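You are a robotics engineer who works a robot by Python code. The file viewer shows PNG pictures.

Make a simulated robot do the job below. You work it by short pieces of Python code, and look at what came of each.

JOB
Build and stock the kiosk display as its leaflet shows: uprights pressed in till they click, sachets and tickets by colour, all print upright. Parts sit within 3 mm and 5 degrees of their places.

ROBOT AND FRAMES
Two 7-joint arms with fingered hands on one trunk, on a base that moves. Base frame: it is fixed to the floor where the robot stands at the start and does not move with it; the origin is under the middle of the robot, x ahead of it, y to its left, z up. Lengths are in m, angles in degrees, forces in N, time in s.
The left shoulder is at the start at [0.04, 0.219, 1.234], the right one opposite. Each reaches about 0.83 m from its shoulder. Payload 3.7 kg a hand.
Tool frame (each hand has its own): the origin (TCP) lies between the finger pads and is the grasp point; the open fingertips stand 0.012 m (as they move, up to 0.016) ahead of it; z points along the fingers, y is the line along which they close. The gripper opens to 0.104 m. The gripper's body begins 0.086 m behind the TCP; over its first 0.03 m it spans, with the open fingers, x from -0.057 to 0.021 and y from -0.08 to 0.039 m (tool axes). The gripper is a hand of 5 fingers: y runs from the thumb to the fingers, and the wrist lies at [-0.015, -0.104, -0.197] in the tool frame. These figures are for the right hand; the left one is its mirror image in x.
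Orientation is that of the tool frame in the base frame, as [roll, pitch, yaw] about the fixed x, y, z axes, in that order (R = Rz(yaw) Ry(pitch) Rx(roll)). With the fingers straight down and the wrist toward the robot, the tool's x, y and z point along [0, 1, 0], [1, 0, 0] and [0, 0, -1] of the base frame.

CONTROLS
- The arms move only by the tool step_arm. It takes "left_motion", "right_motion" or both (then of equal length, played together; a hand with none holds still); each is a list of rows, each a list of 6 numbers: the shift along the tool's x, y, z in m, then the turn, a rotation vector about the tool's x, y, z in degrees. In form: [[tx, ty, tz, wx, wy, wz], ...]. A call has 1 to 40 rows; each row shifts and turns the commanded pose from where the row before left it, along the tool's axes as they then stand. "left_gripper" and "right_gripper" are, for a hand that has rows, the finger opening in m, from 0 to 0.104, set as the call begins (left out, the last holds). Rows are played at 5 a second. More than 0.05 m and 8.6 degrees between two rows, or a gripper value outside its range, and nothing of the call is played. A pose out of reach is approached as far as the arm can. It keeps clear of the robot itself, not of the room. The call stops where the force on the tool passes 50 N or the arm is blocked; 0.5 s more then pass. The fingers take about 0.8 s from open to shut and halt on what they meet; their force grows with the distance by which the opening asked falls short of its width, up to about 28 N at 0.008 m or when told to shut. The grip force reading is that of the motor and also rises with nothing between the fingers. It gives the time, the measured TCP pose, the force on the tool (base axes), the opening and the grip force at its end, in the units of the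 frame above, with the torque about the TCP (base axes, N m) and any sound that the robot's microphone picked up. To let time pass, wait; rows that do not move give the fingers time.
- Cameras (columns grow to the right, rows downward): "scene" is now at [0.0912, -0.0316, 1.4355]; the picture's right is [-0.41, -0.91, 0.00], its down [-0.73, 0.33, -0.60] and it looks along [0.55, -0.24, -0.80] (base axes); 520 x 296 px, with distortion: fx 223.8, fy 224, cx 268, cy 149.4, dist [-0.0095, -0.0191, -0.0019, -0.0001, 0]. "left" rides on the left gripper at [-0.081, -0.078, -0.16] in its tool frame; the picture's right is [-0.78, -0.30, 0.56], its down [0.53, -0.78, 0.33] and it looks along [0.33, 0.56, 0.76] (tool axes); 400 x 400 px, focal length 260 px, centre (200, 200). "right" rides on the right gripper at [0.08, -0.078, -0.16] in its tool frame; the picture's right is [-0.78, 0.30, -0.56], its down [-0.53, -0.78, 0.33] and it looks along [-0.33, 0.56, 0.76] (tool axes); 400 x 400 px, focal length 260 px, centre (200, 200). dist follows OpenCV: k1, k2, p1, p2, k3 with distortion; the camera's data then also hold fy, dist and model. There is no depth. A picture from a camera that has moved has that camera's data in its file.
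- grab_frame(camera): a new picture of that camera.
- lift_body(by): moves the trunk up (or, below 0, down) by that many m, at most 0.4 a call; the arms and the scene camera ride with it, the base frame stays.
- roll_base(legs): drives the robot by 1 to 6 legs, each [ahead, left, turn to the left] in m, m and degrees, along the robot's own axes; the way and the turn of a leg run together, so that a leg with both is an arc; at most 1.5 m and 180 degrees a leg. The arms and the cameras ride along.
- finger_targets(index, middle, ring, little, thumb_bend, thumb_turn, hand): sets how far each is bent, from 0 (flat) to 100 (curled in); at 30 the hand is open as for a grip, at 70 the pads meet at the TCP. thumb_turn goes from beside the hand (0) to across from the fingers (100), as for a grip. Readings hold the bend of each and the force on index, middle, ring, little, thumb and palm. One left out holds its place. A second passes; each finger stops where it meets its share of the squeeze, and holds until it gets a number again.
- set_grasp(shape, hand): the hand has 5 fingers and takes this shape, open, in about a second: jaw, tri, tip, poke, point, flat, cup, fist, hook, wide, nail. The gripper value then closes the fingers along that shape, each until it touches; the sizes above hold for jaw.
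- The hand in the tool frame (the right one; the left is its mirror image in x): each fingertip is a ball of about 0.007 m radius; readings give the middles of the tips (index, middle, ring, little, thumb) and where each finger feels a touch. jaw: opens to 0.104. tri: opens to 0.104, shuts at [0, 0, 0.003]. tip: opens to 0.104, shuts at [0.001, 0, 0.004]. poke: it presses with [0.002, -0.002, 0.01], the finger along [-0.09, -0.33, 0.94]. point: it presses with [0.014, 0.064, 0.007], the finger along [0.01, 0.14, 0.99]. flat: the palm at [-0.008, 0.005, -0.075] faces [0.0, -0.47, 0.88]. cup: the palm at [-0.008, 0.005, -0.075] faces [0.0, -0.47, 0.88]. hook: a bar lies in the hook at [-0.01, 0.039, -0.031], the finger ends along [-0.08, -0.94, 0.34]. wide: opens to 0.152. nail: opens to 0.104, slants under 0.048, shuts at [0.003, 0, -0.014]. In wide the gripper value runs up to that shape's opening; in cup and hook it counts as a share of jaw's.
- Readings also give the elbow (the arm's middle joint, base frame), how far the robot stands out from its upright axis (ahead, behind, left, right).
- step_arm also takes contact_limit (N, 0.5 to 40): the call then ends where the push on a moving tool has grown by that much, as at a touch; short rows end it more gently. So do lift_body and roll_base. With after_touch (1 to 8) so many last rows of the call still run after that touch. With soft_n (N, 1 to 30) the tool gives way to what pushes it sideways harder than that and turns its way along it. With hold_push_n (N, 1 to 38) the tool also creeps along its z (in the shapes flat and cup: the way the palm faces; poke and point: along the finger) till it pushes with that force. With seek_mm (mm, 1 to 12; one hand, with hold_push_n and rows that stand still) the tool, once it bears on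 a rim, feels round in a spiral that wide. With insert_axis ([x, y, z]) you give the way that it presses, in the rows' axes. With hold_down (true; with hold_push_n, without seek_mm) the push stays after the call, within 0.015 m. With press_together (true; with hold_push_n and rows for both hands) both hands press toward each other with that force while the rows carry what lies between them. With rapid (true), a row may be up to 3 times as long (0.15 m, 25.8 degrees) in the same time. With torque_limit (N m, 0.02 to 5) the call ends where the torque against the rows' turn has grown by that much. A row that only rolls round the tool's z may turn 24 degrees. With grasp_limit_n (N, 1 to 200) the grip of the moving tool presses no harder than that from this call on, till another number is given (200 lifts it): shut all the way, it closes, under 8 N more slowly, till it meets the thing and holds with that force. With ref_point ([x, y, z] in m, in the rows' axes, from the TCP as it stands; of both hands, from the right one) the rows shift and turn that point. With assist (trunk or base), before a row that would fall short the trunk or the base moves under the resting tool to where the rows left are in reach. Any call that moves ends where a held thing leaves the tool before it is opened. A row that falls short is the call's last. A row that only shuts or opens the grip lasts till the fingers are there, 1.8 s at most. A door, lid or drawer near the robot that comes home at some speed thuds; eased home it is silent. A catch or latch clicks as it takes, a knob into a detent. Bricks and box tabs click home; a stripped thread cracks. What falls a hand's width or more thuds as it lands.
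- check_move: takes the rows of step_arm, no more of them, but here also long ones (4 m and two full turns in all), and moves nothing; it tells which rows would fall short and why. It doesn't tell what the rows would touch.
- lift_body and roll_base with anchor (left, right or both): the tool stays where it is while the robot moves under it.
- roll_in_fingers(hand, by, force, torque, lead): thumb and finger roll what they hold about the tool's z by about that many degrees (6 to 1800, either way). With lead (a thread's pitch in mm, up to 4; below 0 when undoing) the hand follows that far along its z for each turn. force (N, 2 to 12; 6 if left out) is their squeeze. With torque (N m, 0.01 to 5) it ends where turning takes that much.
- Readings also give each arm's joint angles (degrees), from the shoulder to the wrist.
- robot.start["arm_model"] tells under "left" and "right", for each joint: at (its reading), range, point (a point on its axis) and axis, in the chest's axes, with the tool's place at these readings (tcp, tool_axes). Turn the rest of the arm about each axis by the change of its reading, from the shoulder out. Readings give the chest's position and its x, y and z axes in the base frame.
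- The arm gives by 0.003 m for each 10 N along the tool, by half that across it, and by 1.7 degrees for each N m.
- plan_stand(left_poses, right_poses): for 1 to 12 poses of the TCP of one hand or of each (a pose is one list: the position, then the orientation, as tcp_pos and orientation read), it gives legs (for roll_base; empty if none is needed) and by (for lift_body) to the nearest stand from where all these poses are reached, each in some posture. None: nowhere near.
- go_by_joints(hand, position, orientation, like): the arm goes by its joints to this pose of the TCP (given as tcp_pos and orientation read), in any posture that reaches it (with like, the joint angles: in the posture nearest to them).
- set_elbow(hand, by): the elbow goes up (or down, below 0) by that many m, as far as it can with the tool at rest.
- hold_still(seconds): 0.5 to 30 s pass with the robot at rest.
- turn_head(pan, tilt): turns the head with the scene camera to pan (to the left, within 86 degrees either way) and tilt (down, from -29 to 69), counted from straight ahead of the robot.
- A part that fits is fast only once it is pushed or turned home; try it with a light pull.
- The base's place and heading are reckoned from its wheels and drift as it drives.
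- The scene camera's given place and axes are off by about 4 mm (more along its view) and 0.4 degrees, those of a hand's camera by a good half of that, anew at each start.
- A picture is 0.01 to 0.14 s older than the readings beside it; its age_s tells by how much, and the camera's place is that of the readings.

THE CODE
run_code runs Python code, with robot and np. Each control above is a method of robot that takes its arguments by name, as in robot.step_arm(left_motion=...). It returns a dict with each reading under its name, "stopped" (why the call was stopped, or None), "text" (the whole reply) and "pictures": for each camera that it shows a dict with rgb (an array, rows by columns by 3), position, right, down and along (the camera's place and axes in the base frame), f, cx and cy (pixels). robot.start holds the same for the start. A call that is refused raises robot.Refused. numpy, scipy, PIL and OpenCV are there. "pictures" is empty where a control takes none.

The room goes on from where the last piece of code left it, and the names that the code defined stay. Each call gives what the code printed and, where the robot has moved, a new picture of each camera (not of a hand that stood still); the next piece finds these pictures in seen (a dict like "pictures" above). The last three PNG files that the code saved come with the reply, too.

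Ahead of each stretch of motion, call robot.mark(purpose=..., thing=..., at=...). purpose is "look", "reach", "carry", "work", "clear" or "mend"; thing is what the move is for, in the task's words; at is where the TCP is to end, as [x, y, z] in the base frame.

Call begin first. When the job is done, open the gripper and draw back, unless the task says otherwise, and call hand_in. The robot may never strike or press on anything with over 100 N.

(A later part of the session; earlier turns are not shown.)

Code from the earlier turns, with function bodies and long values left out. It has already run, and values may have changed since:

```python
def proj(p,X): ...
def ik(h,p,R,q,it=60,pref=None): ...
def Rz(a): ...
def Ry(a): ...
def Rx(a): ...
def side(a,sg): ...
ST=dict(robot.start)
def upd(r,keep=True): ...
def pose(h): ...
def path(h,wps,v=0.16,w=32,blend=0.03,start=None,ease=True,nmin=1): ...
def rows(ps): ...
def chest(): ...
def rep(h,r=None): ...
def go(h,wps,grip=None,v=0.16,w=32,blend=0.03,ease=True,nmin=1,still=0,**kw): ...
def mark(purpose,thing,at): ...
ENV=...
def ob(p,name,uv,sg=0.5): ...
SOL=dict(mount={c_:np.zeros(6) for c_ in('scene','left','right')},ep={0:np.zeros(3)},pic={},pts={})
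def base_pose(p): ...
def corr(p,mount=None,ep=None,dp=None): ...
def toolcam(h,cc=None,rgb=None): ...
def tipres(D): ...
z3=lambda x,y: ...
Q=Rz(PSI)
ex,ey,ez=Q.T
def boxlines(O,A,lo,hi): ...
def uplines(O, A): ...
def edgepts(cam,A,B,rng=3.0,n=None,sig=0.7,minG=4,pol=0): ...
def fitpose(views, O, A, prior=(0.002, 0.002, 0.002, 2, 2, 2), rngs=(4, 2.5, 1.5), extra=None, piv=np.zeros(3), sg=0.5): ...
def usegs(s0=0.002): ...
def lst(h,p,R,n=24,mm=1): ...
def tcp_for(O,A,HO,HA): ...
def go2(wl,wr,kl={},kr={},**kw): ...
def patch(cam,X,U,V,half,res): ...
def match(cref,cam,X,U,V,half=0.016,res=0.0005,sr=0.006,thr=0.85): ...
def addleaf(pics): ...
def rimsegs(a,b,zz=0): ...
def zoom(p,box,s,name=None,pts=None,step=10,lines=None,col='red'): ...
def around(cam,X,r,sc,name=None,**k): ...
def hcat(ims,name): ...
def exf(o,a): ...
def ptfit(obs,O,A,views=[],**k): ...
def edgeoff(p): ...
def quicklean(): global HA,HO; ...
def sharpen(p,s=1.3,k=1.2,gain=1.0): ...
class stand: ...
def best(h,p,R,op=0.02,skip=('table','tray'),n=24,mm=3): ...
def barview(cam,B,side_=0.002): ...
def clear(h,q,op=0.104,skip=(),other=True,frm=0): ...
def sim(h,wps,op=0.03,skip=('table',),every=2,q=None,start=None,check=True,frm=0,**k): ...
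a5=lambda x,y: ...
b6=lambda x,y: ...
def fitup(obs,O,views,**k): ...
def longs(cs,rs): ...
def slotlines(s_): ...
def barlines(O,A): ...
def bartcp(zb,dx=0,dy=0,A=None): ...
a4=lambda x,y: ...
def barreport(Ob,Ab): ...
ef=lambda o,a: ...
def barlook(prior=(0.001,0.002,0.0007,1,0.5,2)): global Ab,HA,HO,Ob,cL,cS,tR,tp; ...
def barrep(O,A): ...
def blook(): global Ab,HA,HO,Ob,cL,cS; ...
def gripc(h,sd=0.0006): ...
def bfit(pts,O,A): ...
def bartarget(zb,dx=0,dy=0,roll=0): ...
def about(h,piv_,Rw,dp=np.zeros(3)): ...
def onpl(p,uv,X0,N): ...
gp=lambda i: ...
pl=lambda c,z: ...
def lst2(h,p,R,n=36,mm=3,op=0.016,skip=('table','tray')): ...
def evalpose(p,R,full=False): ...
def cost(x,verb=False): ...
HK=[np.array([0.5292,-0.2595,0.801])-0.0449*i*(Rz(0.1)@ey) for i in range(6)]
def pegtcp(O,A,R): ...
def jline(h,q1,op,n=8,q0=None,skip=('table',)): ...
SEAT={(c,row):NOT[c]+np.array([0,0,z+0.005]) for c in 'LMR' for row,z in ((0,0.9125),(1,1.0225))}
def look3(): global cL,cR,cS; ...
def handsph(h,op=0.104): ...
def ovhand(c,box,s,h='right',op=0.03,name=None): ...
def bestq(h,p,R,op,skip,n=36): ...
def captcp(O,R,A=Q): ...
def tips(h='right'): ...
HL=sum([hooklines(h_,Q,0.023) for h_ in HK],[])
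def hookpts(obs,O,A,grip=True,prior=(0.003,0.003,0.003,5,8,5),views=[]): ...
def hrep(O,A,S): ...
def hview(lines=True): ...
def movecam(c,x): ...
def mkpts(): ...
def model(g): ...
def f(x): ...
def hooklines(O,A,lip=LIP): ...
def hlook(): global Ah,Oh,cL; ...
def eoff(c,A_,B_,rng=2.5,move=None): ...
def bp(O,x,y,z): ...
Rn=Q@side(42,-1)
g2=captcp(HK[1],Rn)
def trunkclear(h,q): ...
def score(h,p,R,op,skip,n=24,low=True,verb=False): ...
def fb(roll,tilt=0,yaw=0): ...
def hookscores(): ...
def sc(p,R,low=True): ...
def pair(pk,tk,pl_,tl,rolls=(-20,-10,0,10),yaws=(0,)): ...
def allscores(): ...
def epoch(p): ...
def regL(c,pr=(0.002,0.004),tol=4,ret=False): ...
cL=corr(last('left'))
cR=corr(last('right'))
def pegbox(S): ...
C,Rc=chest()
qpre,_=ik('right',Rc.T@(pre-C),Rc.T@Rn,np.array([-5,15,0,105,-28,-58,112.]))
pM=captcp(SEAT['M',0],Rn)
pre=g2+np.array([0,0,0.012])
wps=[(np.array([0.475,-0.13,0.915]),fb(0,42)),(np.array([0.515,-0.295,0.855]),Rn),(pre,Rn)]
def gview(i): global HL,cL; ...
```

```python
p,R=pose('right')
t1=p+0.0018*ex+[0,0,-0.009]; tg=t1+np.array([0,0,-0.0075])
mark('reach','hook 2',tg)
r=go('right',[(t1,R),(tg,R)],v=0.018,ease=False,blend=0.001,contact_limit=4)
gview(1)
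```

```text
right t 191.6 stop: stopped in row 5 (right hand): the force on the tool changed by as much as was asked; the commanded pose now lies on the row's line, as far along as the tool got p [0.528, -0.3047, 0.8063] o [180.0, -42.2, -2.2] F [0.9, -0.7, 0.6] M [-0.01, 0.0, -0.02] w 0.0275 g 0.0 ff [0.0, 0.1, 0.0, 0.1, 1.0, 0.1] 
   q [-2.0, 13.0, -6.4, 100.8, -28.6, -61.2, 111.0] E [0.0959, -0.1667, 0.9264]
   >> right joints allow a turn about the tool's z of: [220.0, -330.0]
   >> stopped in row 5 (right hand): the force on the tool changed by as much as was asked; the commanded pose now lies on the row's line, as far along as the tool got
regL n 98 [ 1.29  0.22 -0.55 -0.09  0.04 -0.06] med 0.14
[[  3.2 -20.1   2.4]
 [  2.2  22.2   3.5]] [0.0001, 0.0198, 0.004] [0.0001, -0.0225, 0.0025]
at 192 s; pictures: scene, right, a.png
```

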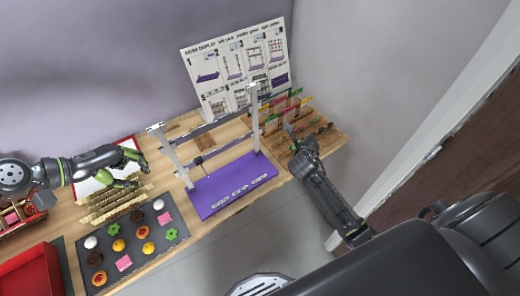

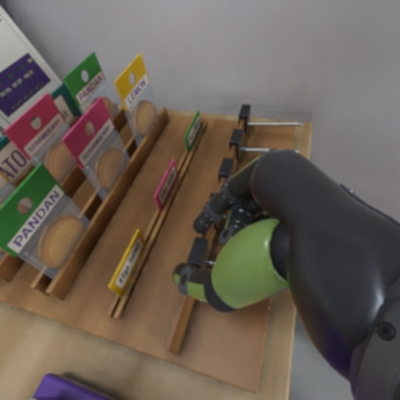

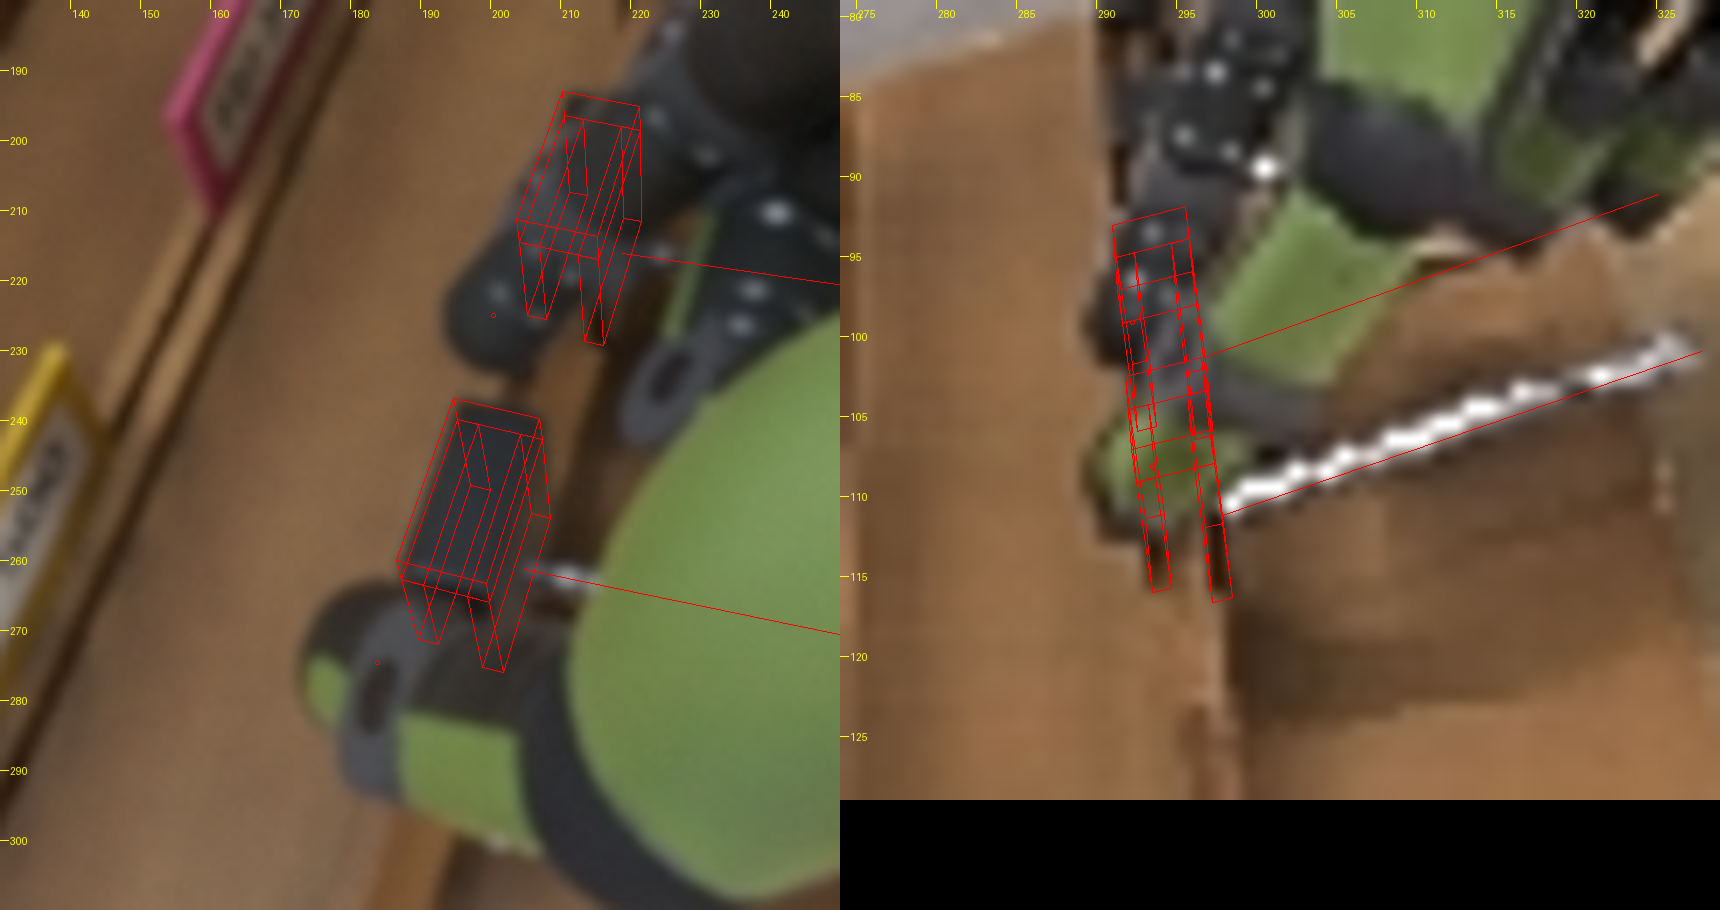

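```python
p,R=pose('right')
mark('reach','hook 2',p+[0,0,-0.0012])
r=go('right',[(p+np.array([0,0,-0.0013])-0.0003*ex,R)],v=0.004,ease=False,still=6,grip=0.0,grasp_limit_n=9)
print(ST['right_fingertips'],ST.get('right_touch'))
gview(1)
```

```text
right t 193.9 stop: None p [0.5269, -0.305, 0.8076] o [-180.0, -42.2, -2.1] F [-1.2, -0.1, 3.8] M [0.02, 0.02, 0.01] w 0.0181 g 5.4 ff [3.8, 0.0, 0.0, 0.0, 4.3, 0.0] 
   q [-2.0, 13.1, -6.3, 101.0, -28.5, -61.2, 110.9] E [0.0949, -0.1679, 0.9282]
   >> right joints allow a turn about the tool's z of: [220.0, -330.0]
[[0.0018, 0.014, 0.0033], [-0.0097, -0.0033, -0.0564], [-0.0247, -0.0045, -0.063], [-0.0374, -0.0062, -0.069], [0.0009, -0.0152, 0.003]] [[-0.0019, 0.0113, 0.0058], None, None, None, [-0.0025, -0.0114, 0.0051]]
regL n 102 [ 1.18  0.05 -0.5  -0.06  0.05 -0.01] med 0.13
[[  2.9 -14.6   5.4]
 [  2.   14.5   5. ]] [0.0018, 0.014, 0.0033] [0.0009, -0.0152, 0.003]
at 194 s; pictures: scene, right, a.png
```

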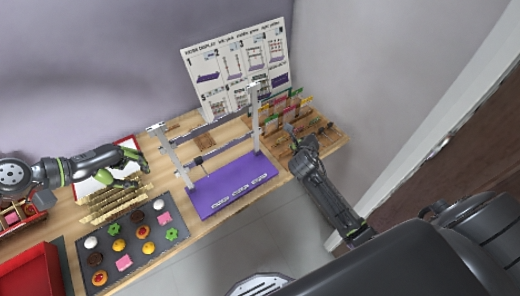

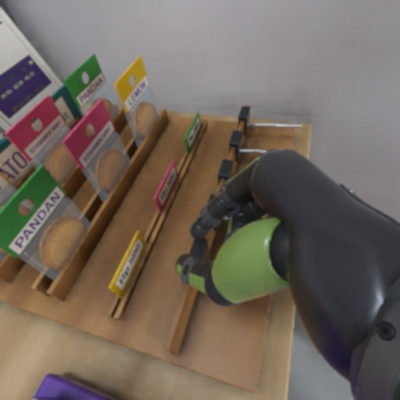

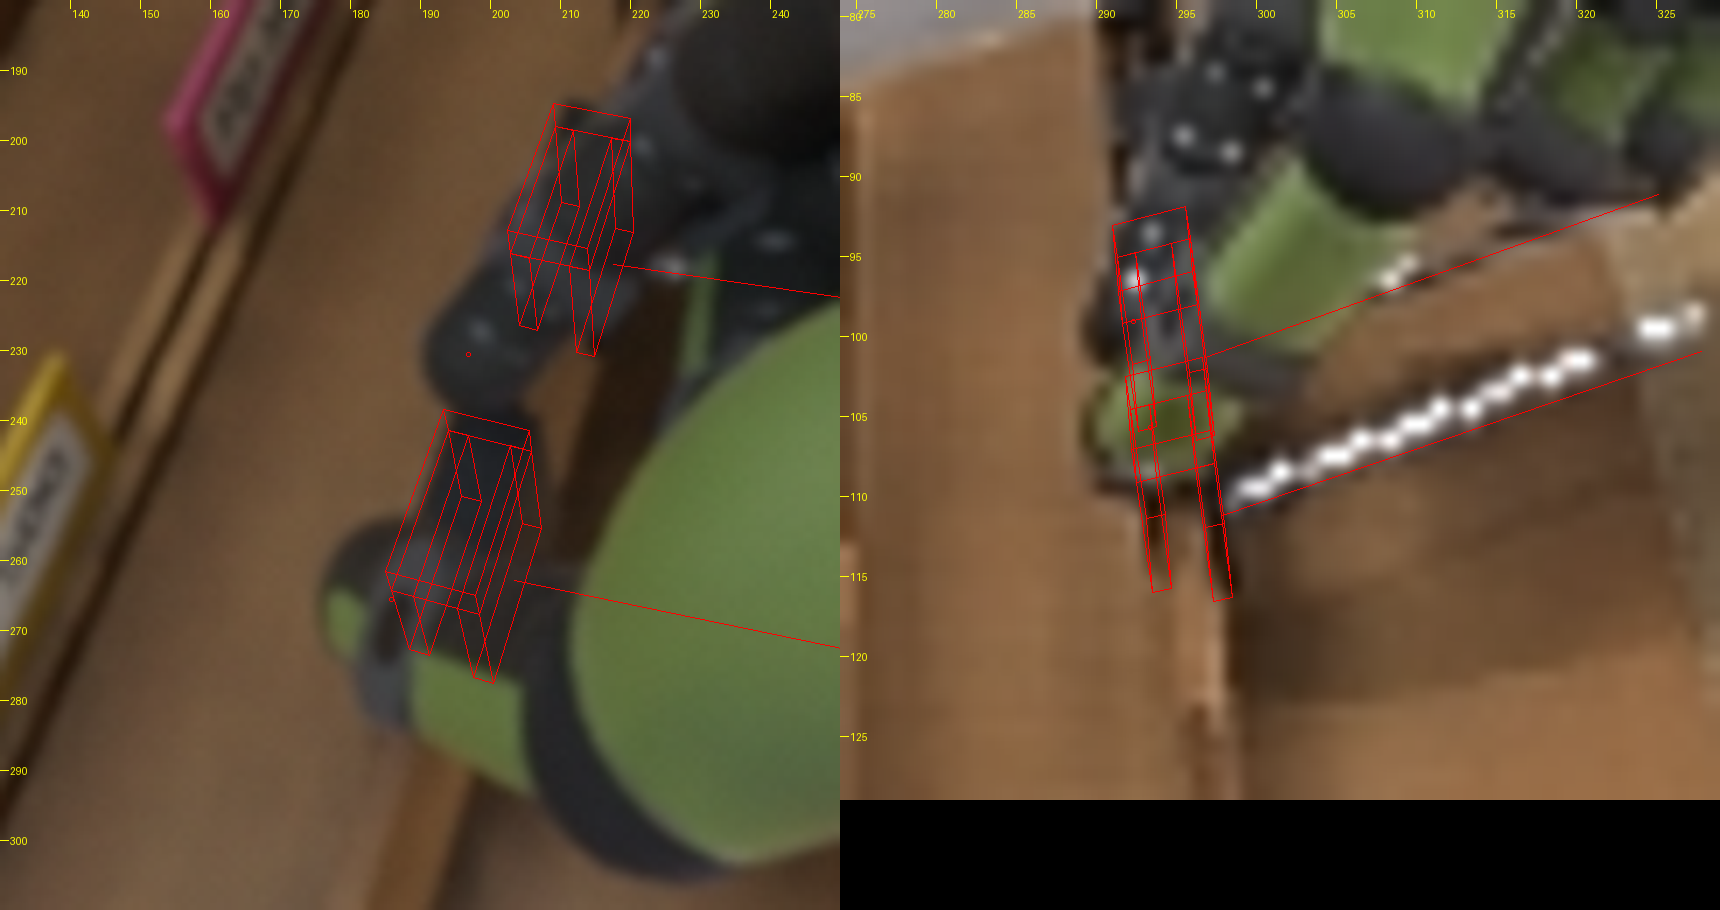

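```python
Rn=Q@side(53,-1); BC=np.array([0.002,0,0.0008]); TIPC=np.array([0.0,-0.0008,0.0032])
g2=captcp(HK[1],Rn)
p,R=pose('right')
mark('mend','hook 2',g2)
r=go('right',[(p+[0,0,0.001],R),(g2+[0,0,0.005],Rn)],v=0.02,w=16,blend=0.001,grip=0.027)
p,R=pose('right')
r=go('right',[(g2+[0,0,-0.0012],Rn)],v=0.01,ease=False,contact_limit=6)
print(ST.get('right_touch')); gview(1)
```

```text
right t 196.3 stop: None p [0.527, -0.3047, 0.8056] o [-179.8, -52.8, -2.2] F [-0.5, -0.2, 0.4] M [0.01, 0.02, 0.03] w 0.0264 g 0.1 ff [0.1, 0.0, 0.0, 0.0, 0.1, 0.0] 
   q [-6.4, 12.8, -5.4, 99.2, -36.1, -48.6, 123.9] E [0.0702, -0.1623, 0.9279]
   >> right joints allow a turn about the tool's z of: [220.0, -210.0]
right t 197.1 stop: None p [0.5276, -0.3055, 0.8041] o [-180.0, -53.0, -2.6] F [0.6, -0.2, 2.9] M [-0.04, -0.04, 0.05] w 0.0267 g 0.1 ff [1.6, 0.0, 0.0, 0.0, 1.2, 0.0] 
   q [-6.2, 12.3, -5.3, 98.7, -36.9, -48.4, 124.4] E [0.0738, -0.1578, 0.9271]
   >> right joints allow a turn about the tool's z of: [220.0, -210.0]
[[-0.0046, 0.0197, 0.0071], None, None, None, [-0.0056, -0.0213, 0.0067]]
regL n 102 [ 1.28 -0.5  -0.01 -0.04  0.03  0.  ] med 0.14
[[  2.7 -20.8   0.1]
 [  2.9  19.1   2.6]] [-0.0008, 0.0197, 0.004] [0.0012, -0.0202, 0.0025]
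at 197 s; pictures: scene, right, a.png
```

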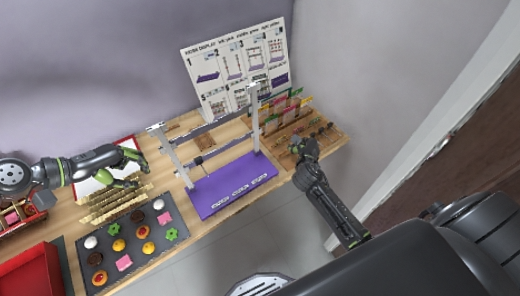

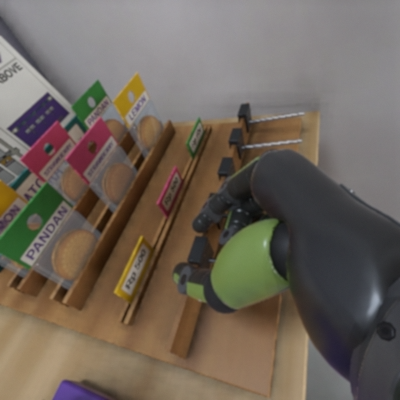

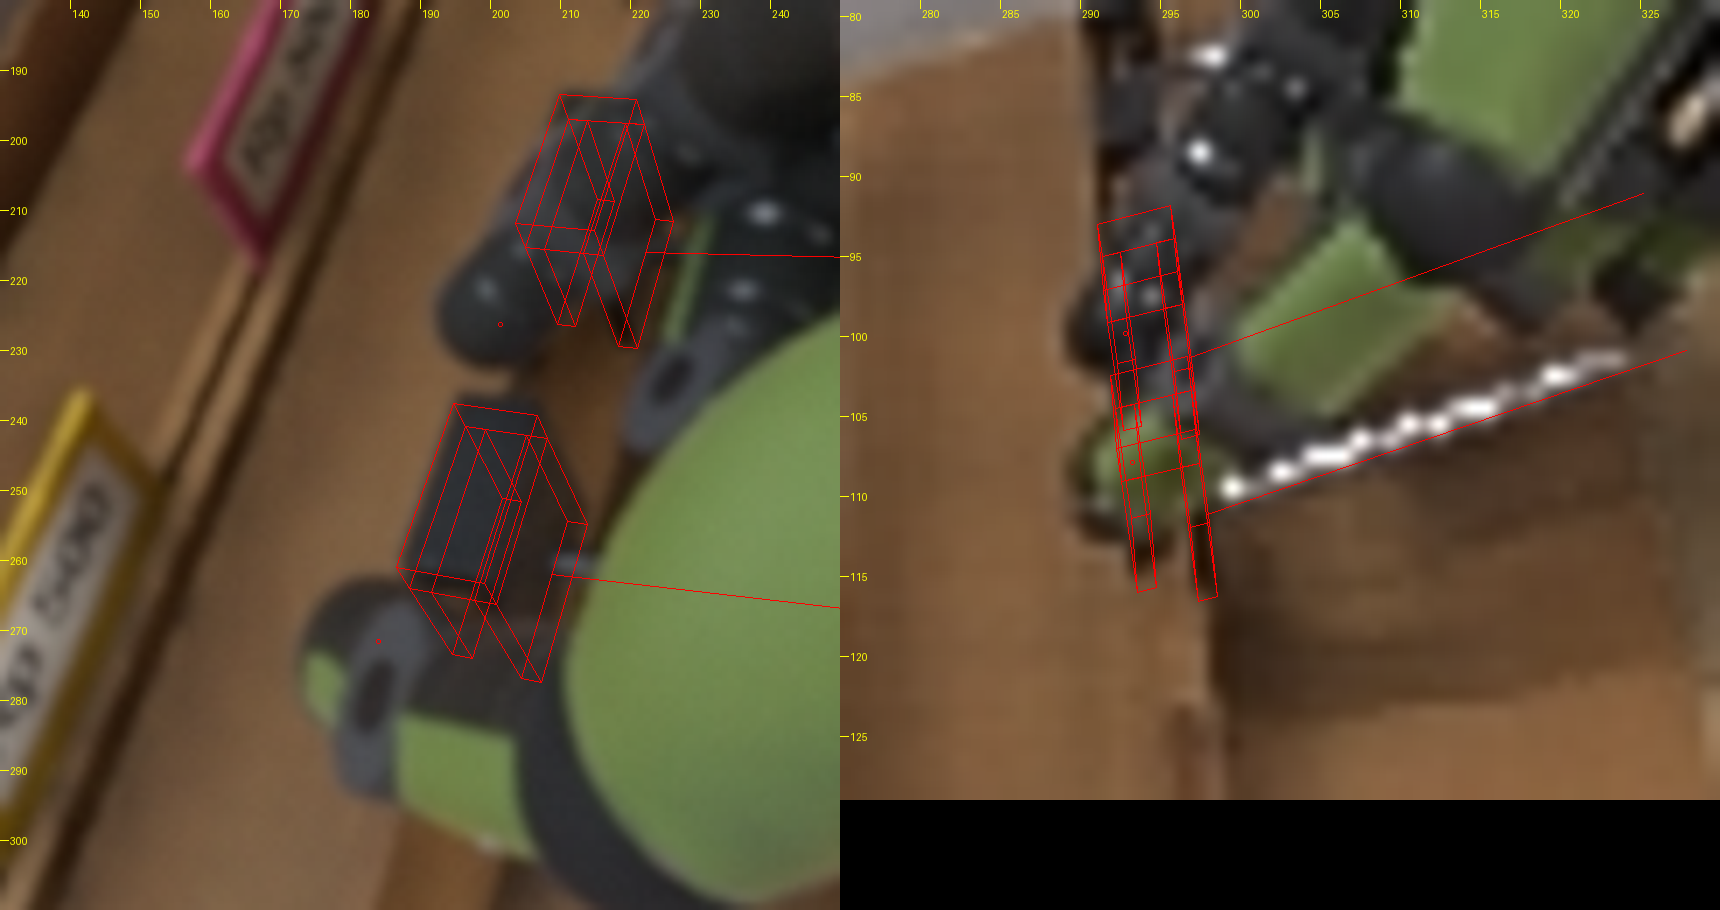

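```python
p,R=pose('right')
mark('reach','hook 2',p)
r=go('right',[(p+np.array([0,0,-0.0002]),R)],v=0.004,ease=False,still=7,grip=0.0,grasp_limit_n=9)
print(ST['right_fingertips'],ST.get('right_touch'))
gview(1)
```

```text
right t 199.1 stop: None p [0.5283, -0.3061, 0.8033] o [-179.7, -52.8, -2.8] F [-0.2, -0.9, 2.1] M [0.02, -0.02, -0.05] w 0.0182 g 9.1 ff [9.3, 0.0, 0.0, 0.1, 8.8, 0.0] 
   q [-6.2, 12.1, -5.3, 98.7, -37.0, -48.5, 124.3] E [0.0734, -0.1572, 0.9257]
   >> right joints allow a turn about the tool's z of: [220.0, -210.0]
[[0.0012, 0.0147, 0.0044], [-0.0095, -0.0033, -0.058], [-0.0248, -0.0065, -0.0653], [-0.0366, -0.0057, -0.0693], [0.0013, -0.0168, 0.0037]] [[0.0009, 0.0106, 0.0038], None, None, None, [-0.0004, -0.0117, 0.004]]
regL n 103 [ 1.42 -0.21 -0.2  -0.11  0.04 -0.06] med 0.13
[[  4.9 -16.4   0.5]
 [  4.7  15.1   1.2]] [0.0012, 0.0147, 0.0044] [0.0013, -0.0168, 0.0037]
at 199 s; pictures: scene, right, a.png
```

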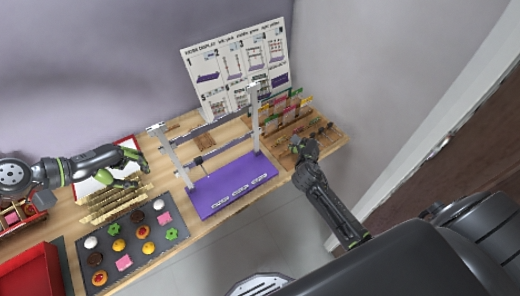

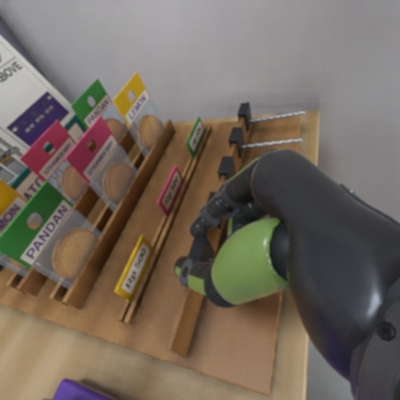

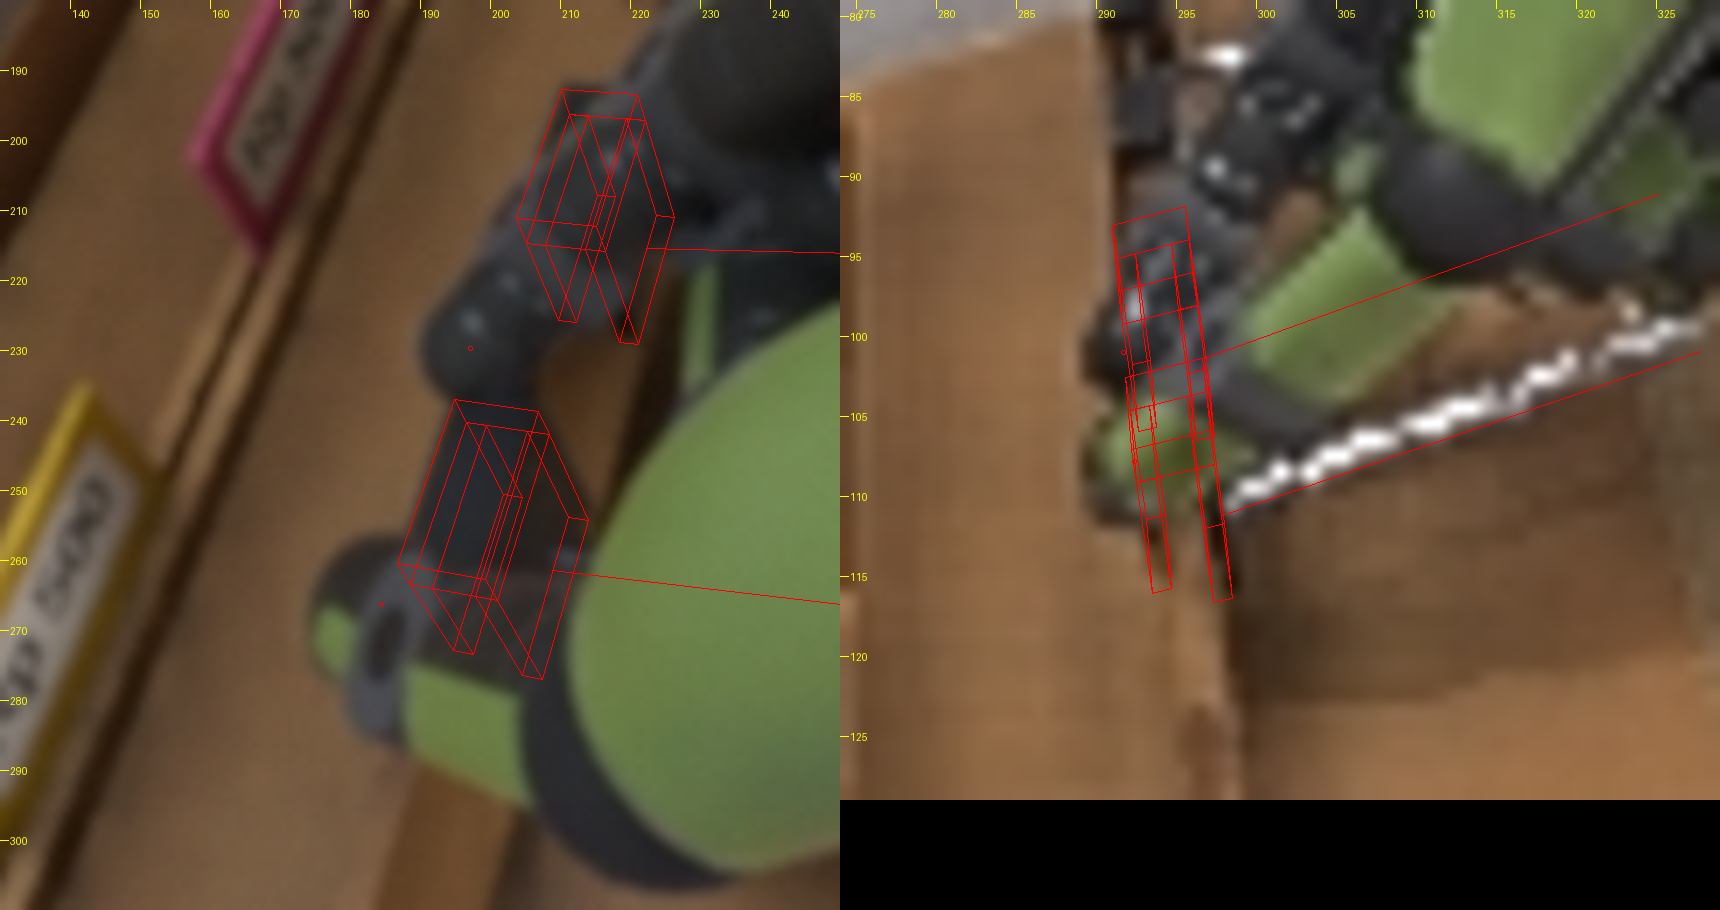

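```python
p,R=pose('right')
tg=p+np.array([0,0,0.010])
mark('carry','hook 2',tg)
r=go('right',[(tg,R)],v=0.025,ease=False)
print(ST['right_fingertips'],ST.get('right_touch'))
look3(); cL=regL(cL)
L=hooklines(HK[1]+[0,0,0.009],Q)
hcat([zoom(cR,(160,200,240,300),9,step=10),zoom(cR,(160,200,240,300),9,step=10,lines=L),zoom(cL,(283,85,333,125),14,step=5,lines=L)],'a.png')
```

```text
right t 200.2 stop: None p [0.5256, -0.3048, 0.8141] o [-179.7, -52.8, -2.8] F [-0.7, 0.6, 0.9] M [-0.01, 0.0, 0.03] w 0.0128 g 4.6 ff [0.2, 0.1, 0.0, 0.1, 0.4, 0.0] 
   q [-6.4, 12.4, -5.2, 100.8, -35.6, -50.1, 122.7] E [0.0741, -0.1607, 0.924]
   >> right joints allow a turn about the tool's z of: [220.0, -210.0]
[[0.0014, 0.0093, 0.0035], [-0.0092, -0.0032, -0.056], [-0.0249, -0.0047, -0.0632], [-0.0363, -0.0058, -0.0684], [0.0008, -0.011, 0.0013]] [None, None, None, None, [-0.005, -0.0122, 0.0099]]
regL n 99 [ 1.36 -0.22 -0.14 -0.09  0.02 -0.05] med 0.14
at 200 s; pictures: scene, right
```

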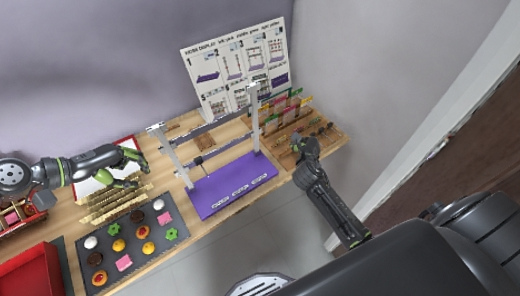

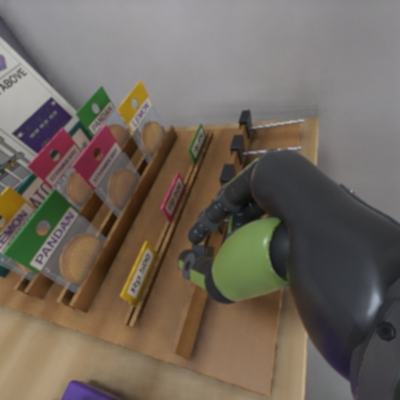

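```python
L=hooklines(HK[1],Q@Ry(-2))
hcat([zoom(cR,(160,200,240,300),8,step=10,lines=L),zoom(cL,(283,85,333,125),16,step=5,lines=L)],'b.png'); print(((tips()-HK[1])@Q*1e3).round(1))
```

```text
[[  1.6  -9.8  12.1]
 [-52.1   2.9  39.6]
 [-67.3   4.5  31.5]
 [-78.3   5.7  25.6]
 [ -0.3  10.5  13. ]]
at 200 s; pictures: b.png
```

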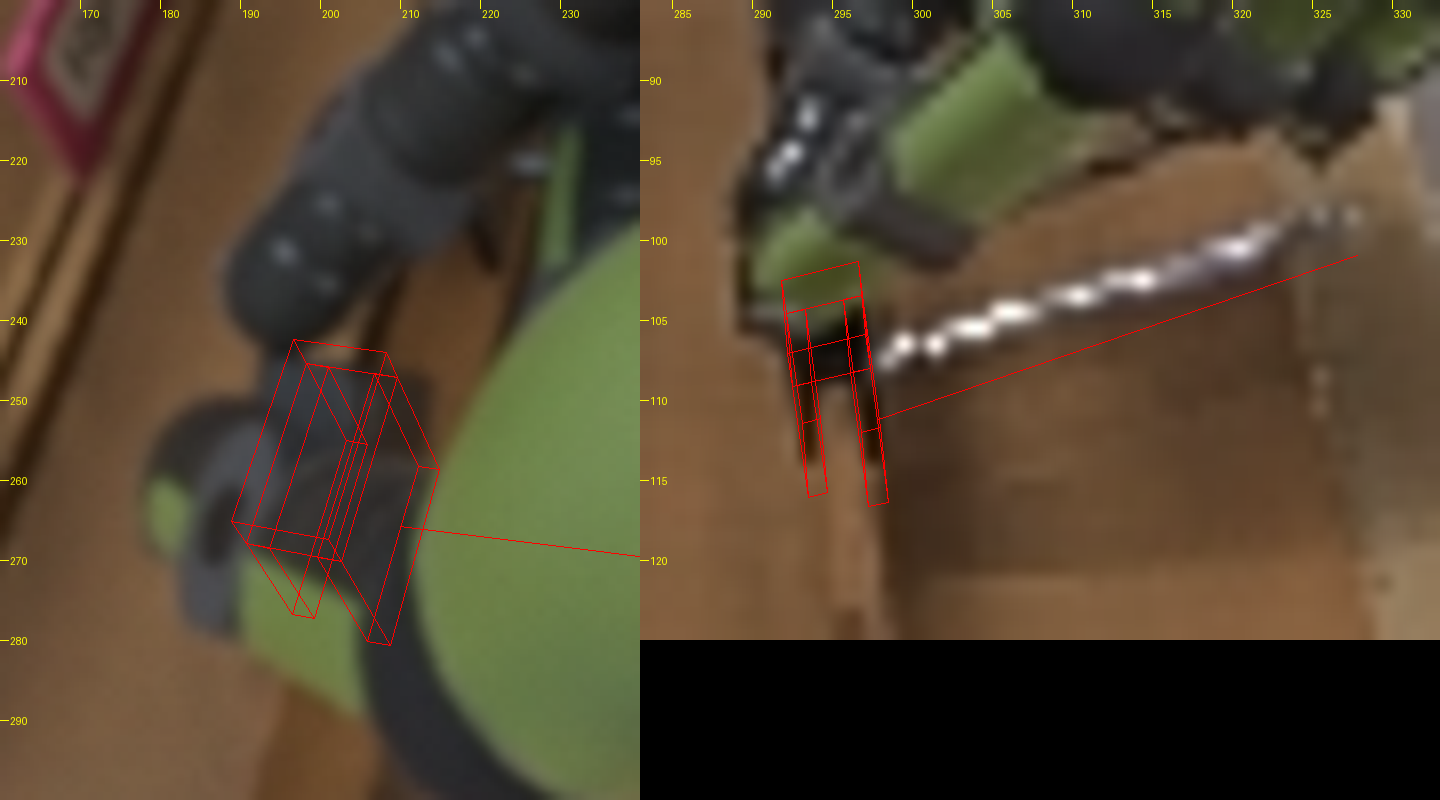

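```python
r=upd(robot.hold_still(seconds=1.0)); rep('right',r)
print(ST['right_fingertips'],ST.get('right_touch'))
look3(); cL=regL(cL)
hcat([zoom(cR,(160,200,240,300),8,step=10,lines=L),zoom(cL,(283,85,333,125),16,step=5,lines=L)],'a.png'); print(((tips()-HK[1])@Q*1e3).round(1))
```

```text
right t 201.2 stop: None p [0.5259, -0.3048, 0.8145] o [-179.7, -52.8, -2.8] F [1.5, -0.5, 0.9] M [0.01, -0.03, 0.02] w 0.0112 g 5.7 ff [1.5, 0.1, 0.0, 0.1, 2.1, 0.1] 
   q [-6.3, 12.4, -5.2, 100.8, -35.6, -50.1, 122.7] E [0.0741, -0.1607, 0.924]
[[0.0013, 0.0078, 0.0034], [-0.0092, -0.0032, -0.056], [-0.0249, -0.0047, -0.0632], [-0.0359, -0.0068, -0.0689], [0.0017, -0.0097, 0.0025]] [[-0.0015, 0.0023, 0.0037], None, None, None, [-0.0036, -0.0096, 0.0091]]
regL n 102 [ 1.32 -0.23 -0.14 -0.09  0.02 -0.04] med 0.13
[[  1.8  -8.3  12.5]
 [-51.8   2.9  40. ]
 [-67.    4.6  31.9]
 [-78.2   6.7  26.6]
 [  1.4   9.2  13.4]]
at 201 s; pictures: scene, a.png
```

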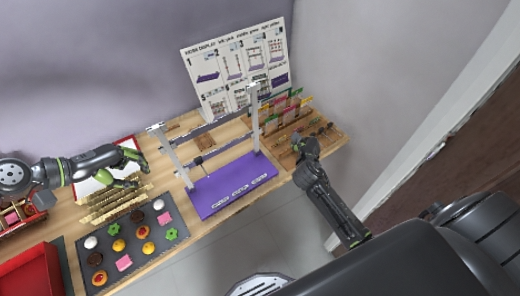

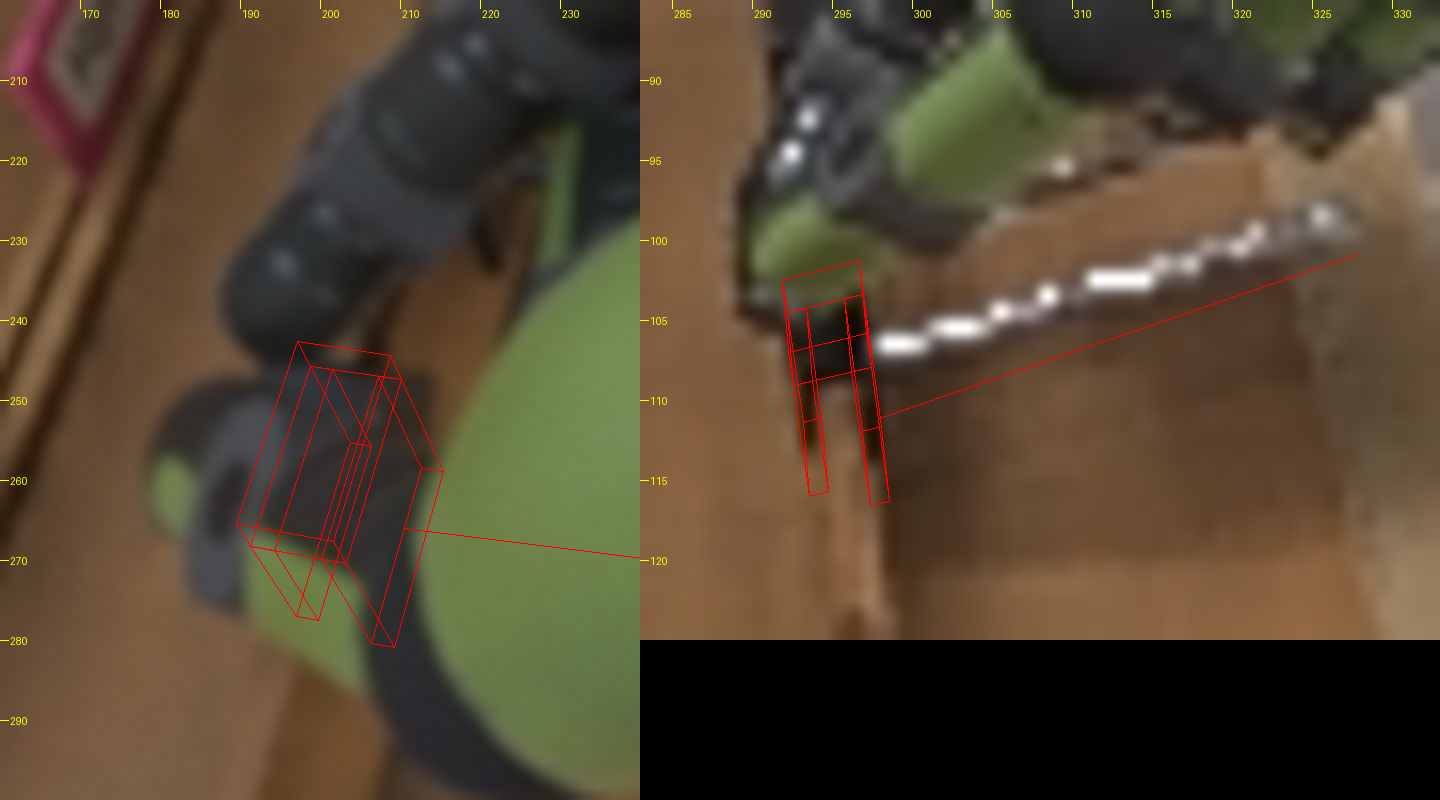

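```python
Rs=Q@Rx(3)@side(46,-1); BC=np.array([0.001,0,0.008]); TIPC=np.array([0.0003,-0.0008,0.0035])
p,R=pose('right'); tg=captcp(HK[1],Rs)
mark('mend','hook 2',tg)
r=upd(robot.step_arm(right_motion=[[0.]*6],right_gripper=0.029))
r=go('right',[(tg,Rs)],v=0.02,w=16)
gview(1)
zoom(cR,(140,200,260,380),6,'b.png',step=10,pts=[np.array([0.5275,-0.2378,0.7956])])
```

```text
right t 203.9 stop: None p [0.527, -0.3055, 0.8113] o [-175.4, -46.1, -5.2] F [-0.8, 0.1, 0.0] M [0.0, -0.02, -0.01] w 0.0315 g 0.1 ff [0.0, 0.1, 0.0, 0.1, 0.0, 0.1] 
   q [-3.5, 14.6, -5.7, 101.8, -25.7, -57.8, 114.6] E [0.0836, -0.1758, 0.9317]
   >> right joints allow a turn about the tool's z of: [220.0, -330.0]
regL n 100 [ 1.35 -0.29 -0.18 -0.09  0.03 -0.05] med 0.12
[[  2.8 -22.7   6.6]
 [  1.2  21.2   9.7]] [0.0004, 0.0217, 0.004] [-0.0001, -0.0223, 0.0026]
at 204 s; pictures: scene, right, a.png, b.png
```

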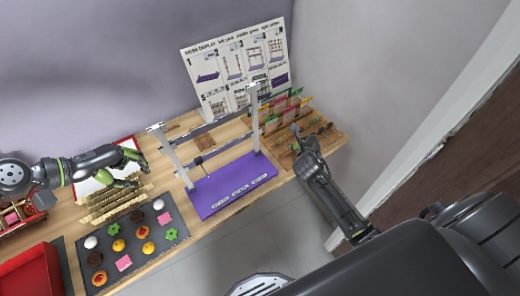

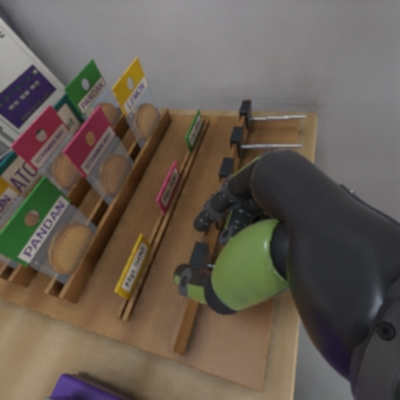

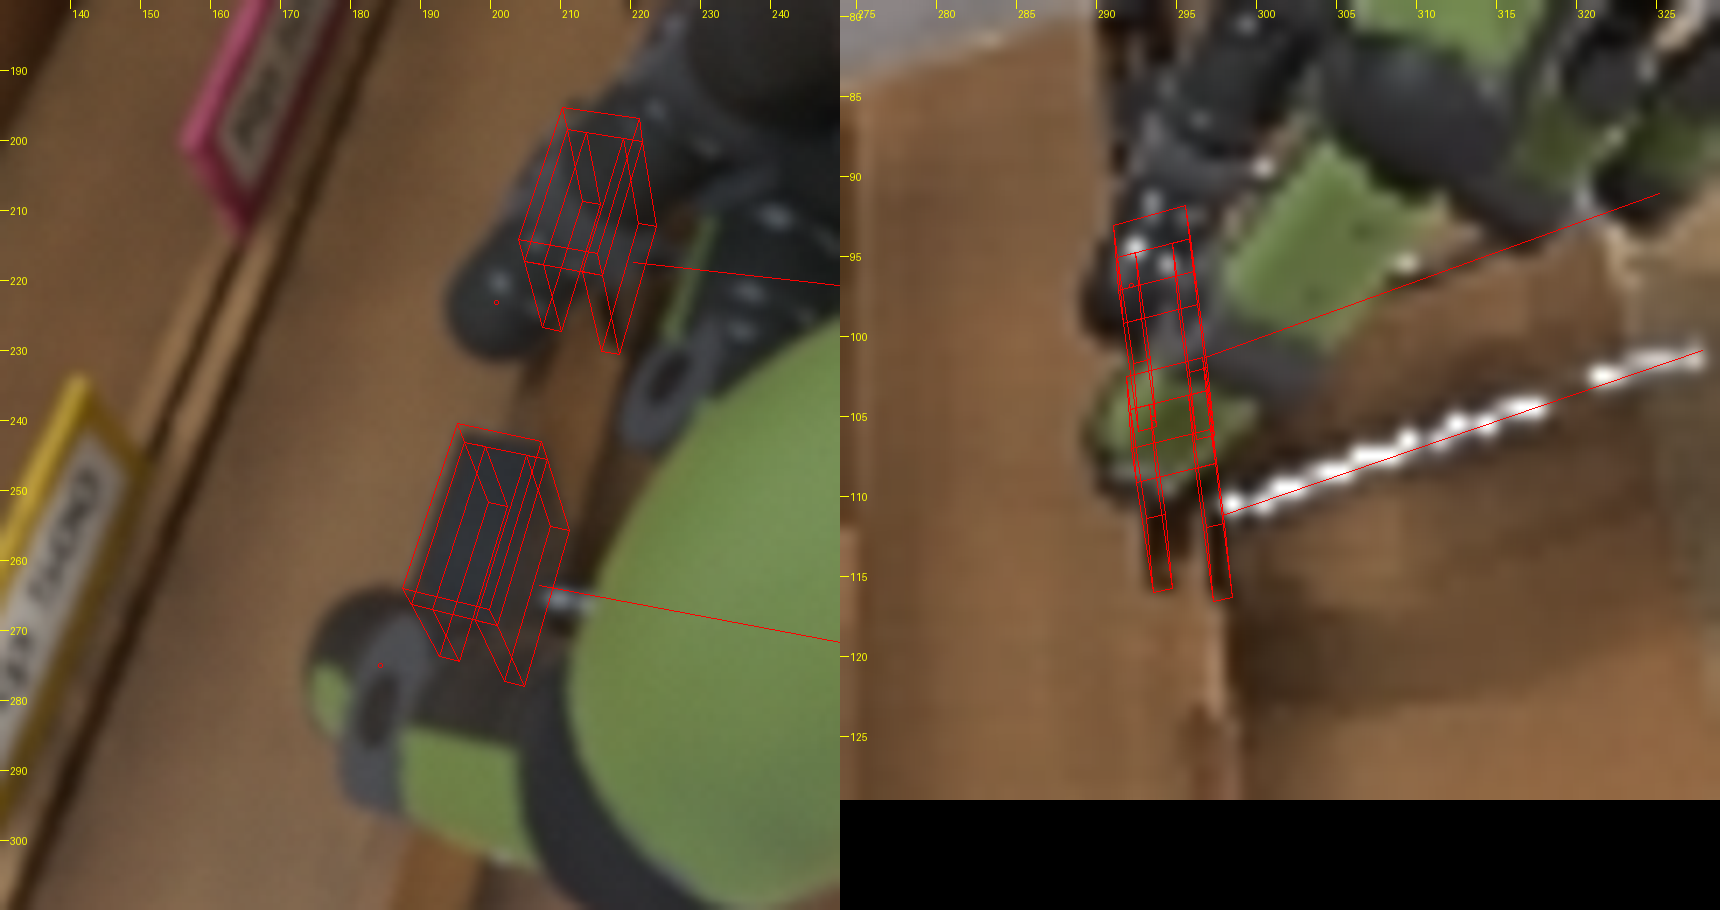

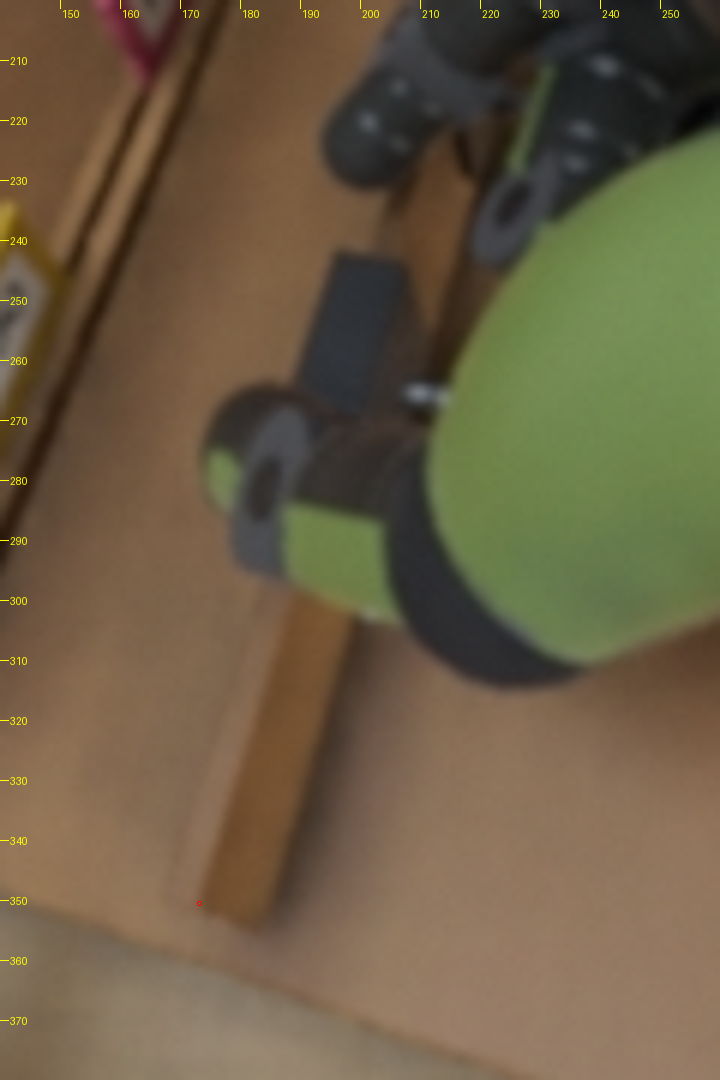

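```python
railend=np.array([0.5275,-0.2376,0.7956])
HE=HK[1]+ (Rz(0.1)@ey)*((-0.2465-HK[1][1])/ey[1])
Re=Q@Rx(-5)@side(46,-1)
def midtcp(X,R): return X-R@TIPC
p,R=pose('right')
w1=midtcp(HK[1]+Q@np.array([0.001,-0.001,0.0032]),Rs); w2=midtcp(HE+Q@np.array([0.001,-0.002,0.0032]),Rs); w3=midtcp(HE+Q@np.array([0.0008,0,-0.0002]),Re)
mark('work','hook 2',w3)
r=go('right',[(w1,Rs),(w2,Rs),(w3,Re)],v=0.04,w=16,blend=0.001)
HK[1]=HE.copy(); print(ST.get('right_touch')); gview(1)
```

```text
right t 206.7 stop: None p [0.5286, -0.2475, 0.8044] o [172.4, -45.7, 3.2] F [1.5, -0.1, 2.4] M [-0.05, -0.01, 0.0] w 0.0299 g 0.1 ff [2.7, 0.1, 0.0, 0.0, 0.0, 0.1] 
   q [-3.1, 13.7, -19.7, 100.6, -43.5, -65.1, 126.6] E [0.0888, -0.1664, 0.9266]
   >> right joints allow a turn about the tool's z of: [80.0, -200.0]
[[-0.0056, 0.0224, 0.0082], None, None, None, None]
regL n 100 [ 1.3  -0.55  0.04 -0.03  0.03 -0.  ] med 0.17
[[  2.1 -22.9   2.9]
 [  0.8  21.   -0.5]] [0.0004, 0.0217, 0.004] [-0.0001, -0.0223, 0.0026]
at 207 s; pictures: scene, right, a.png
```

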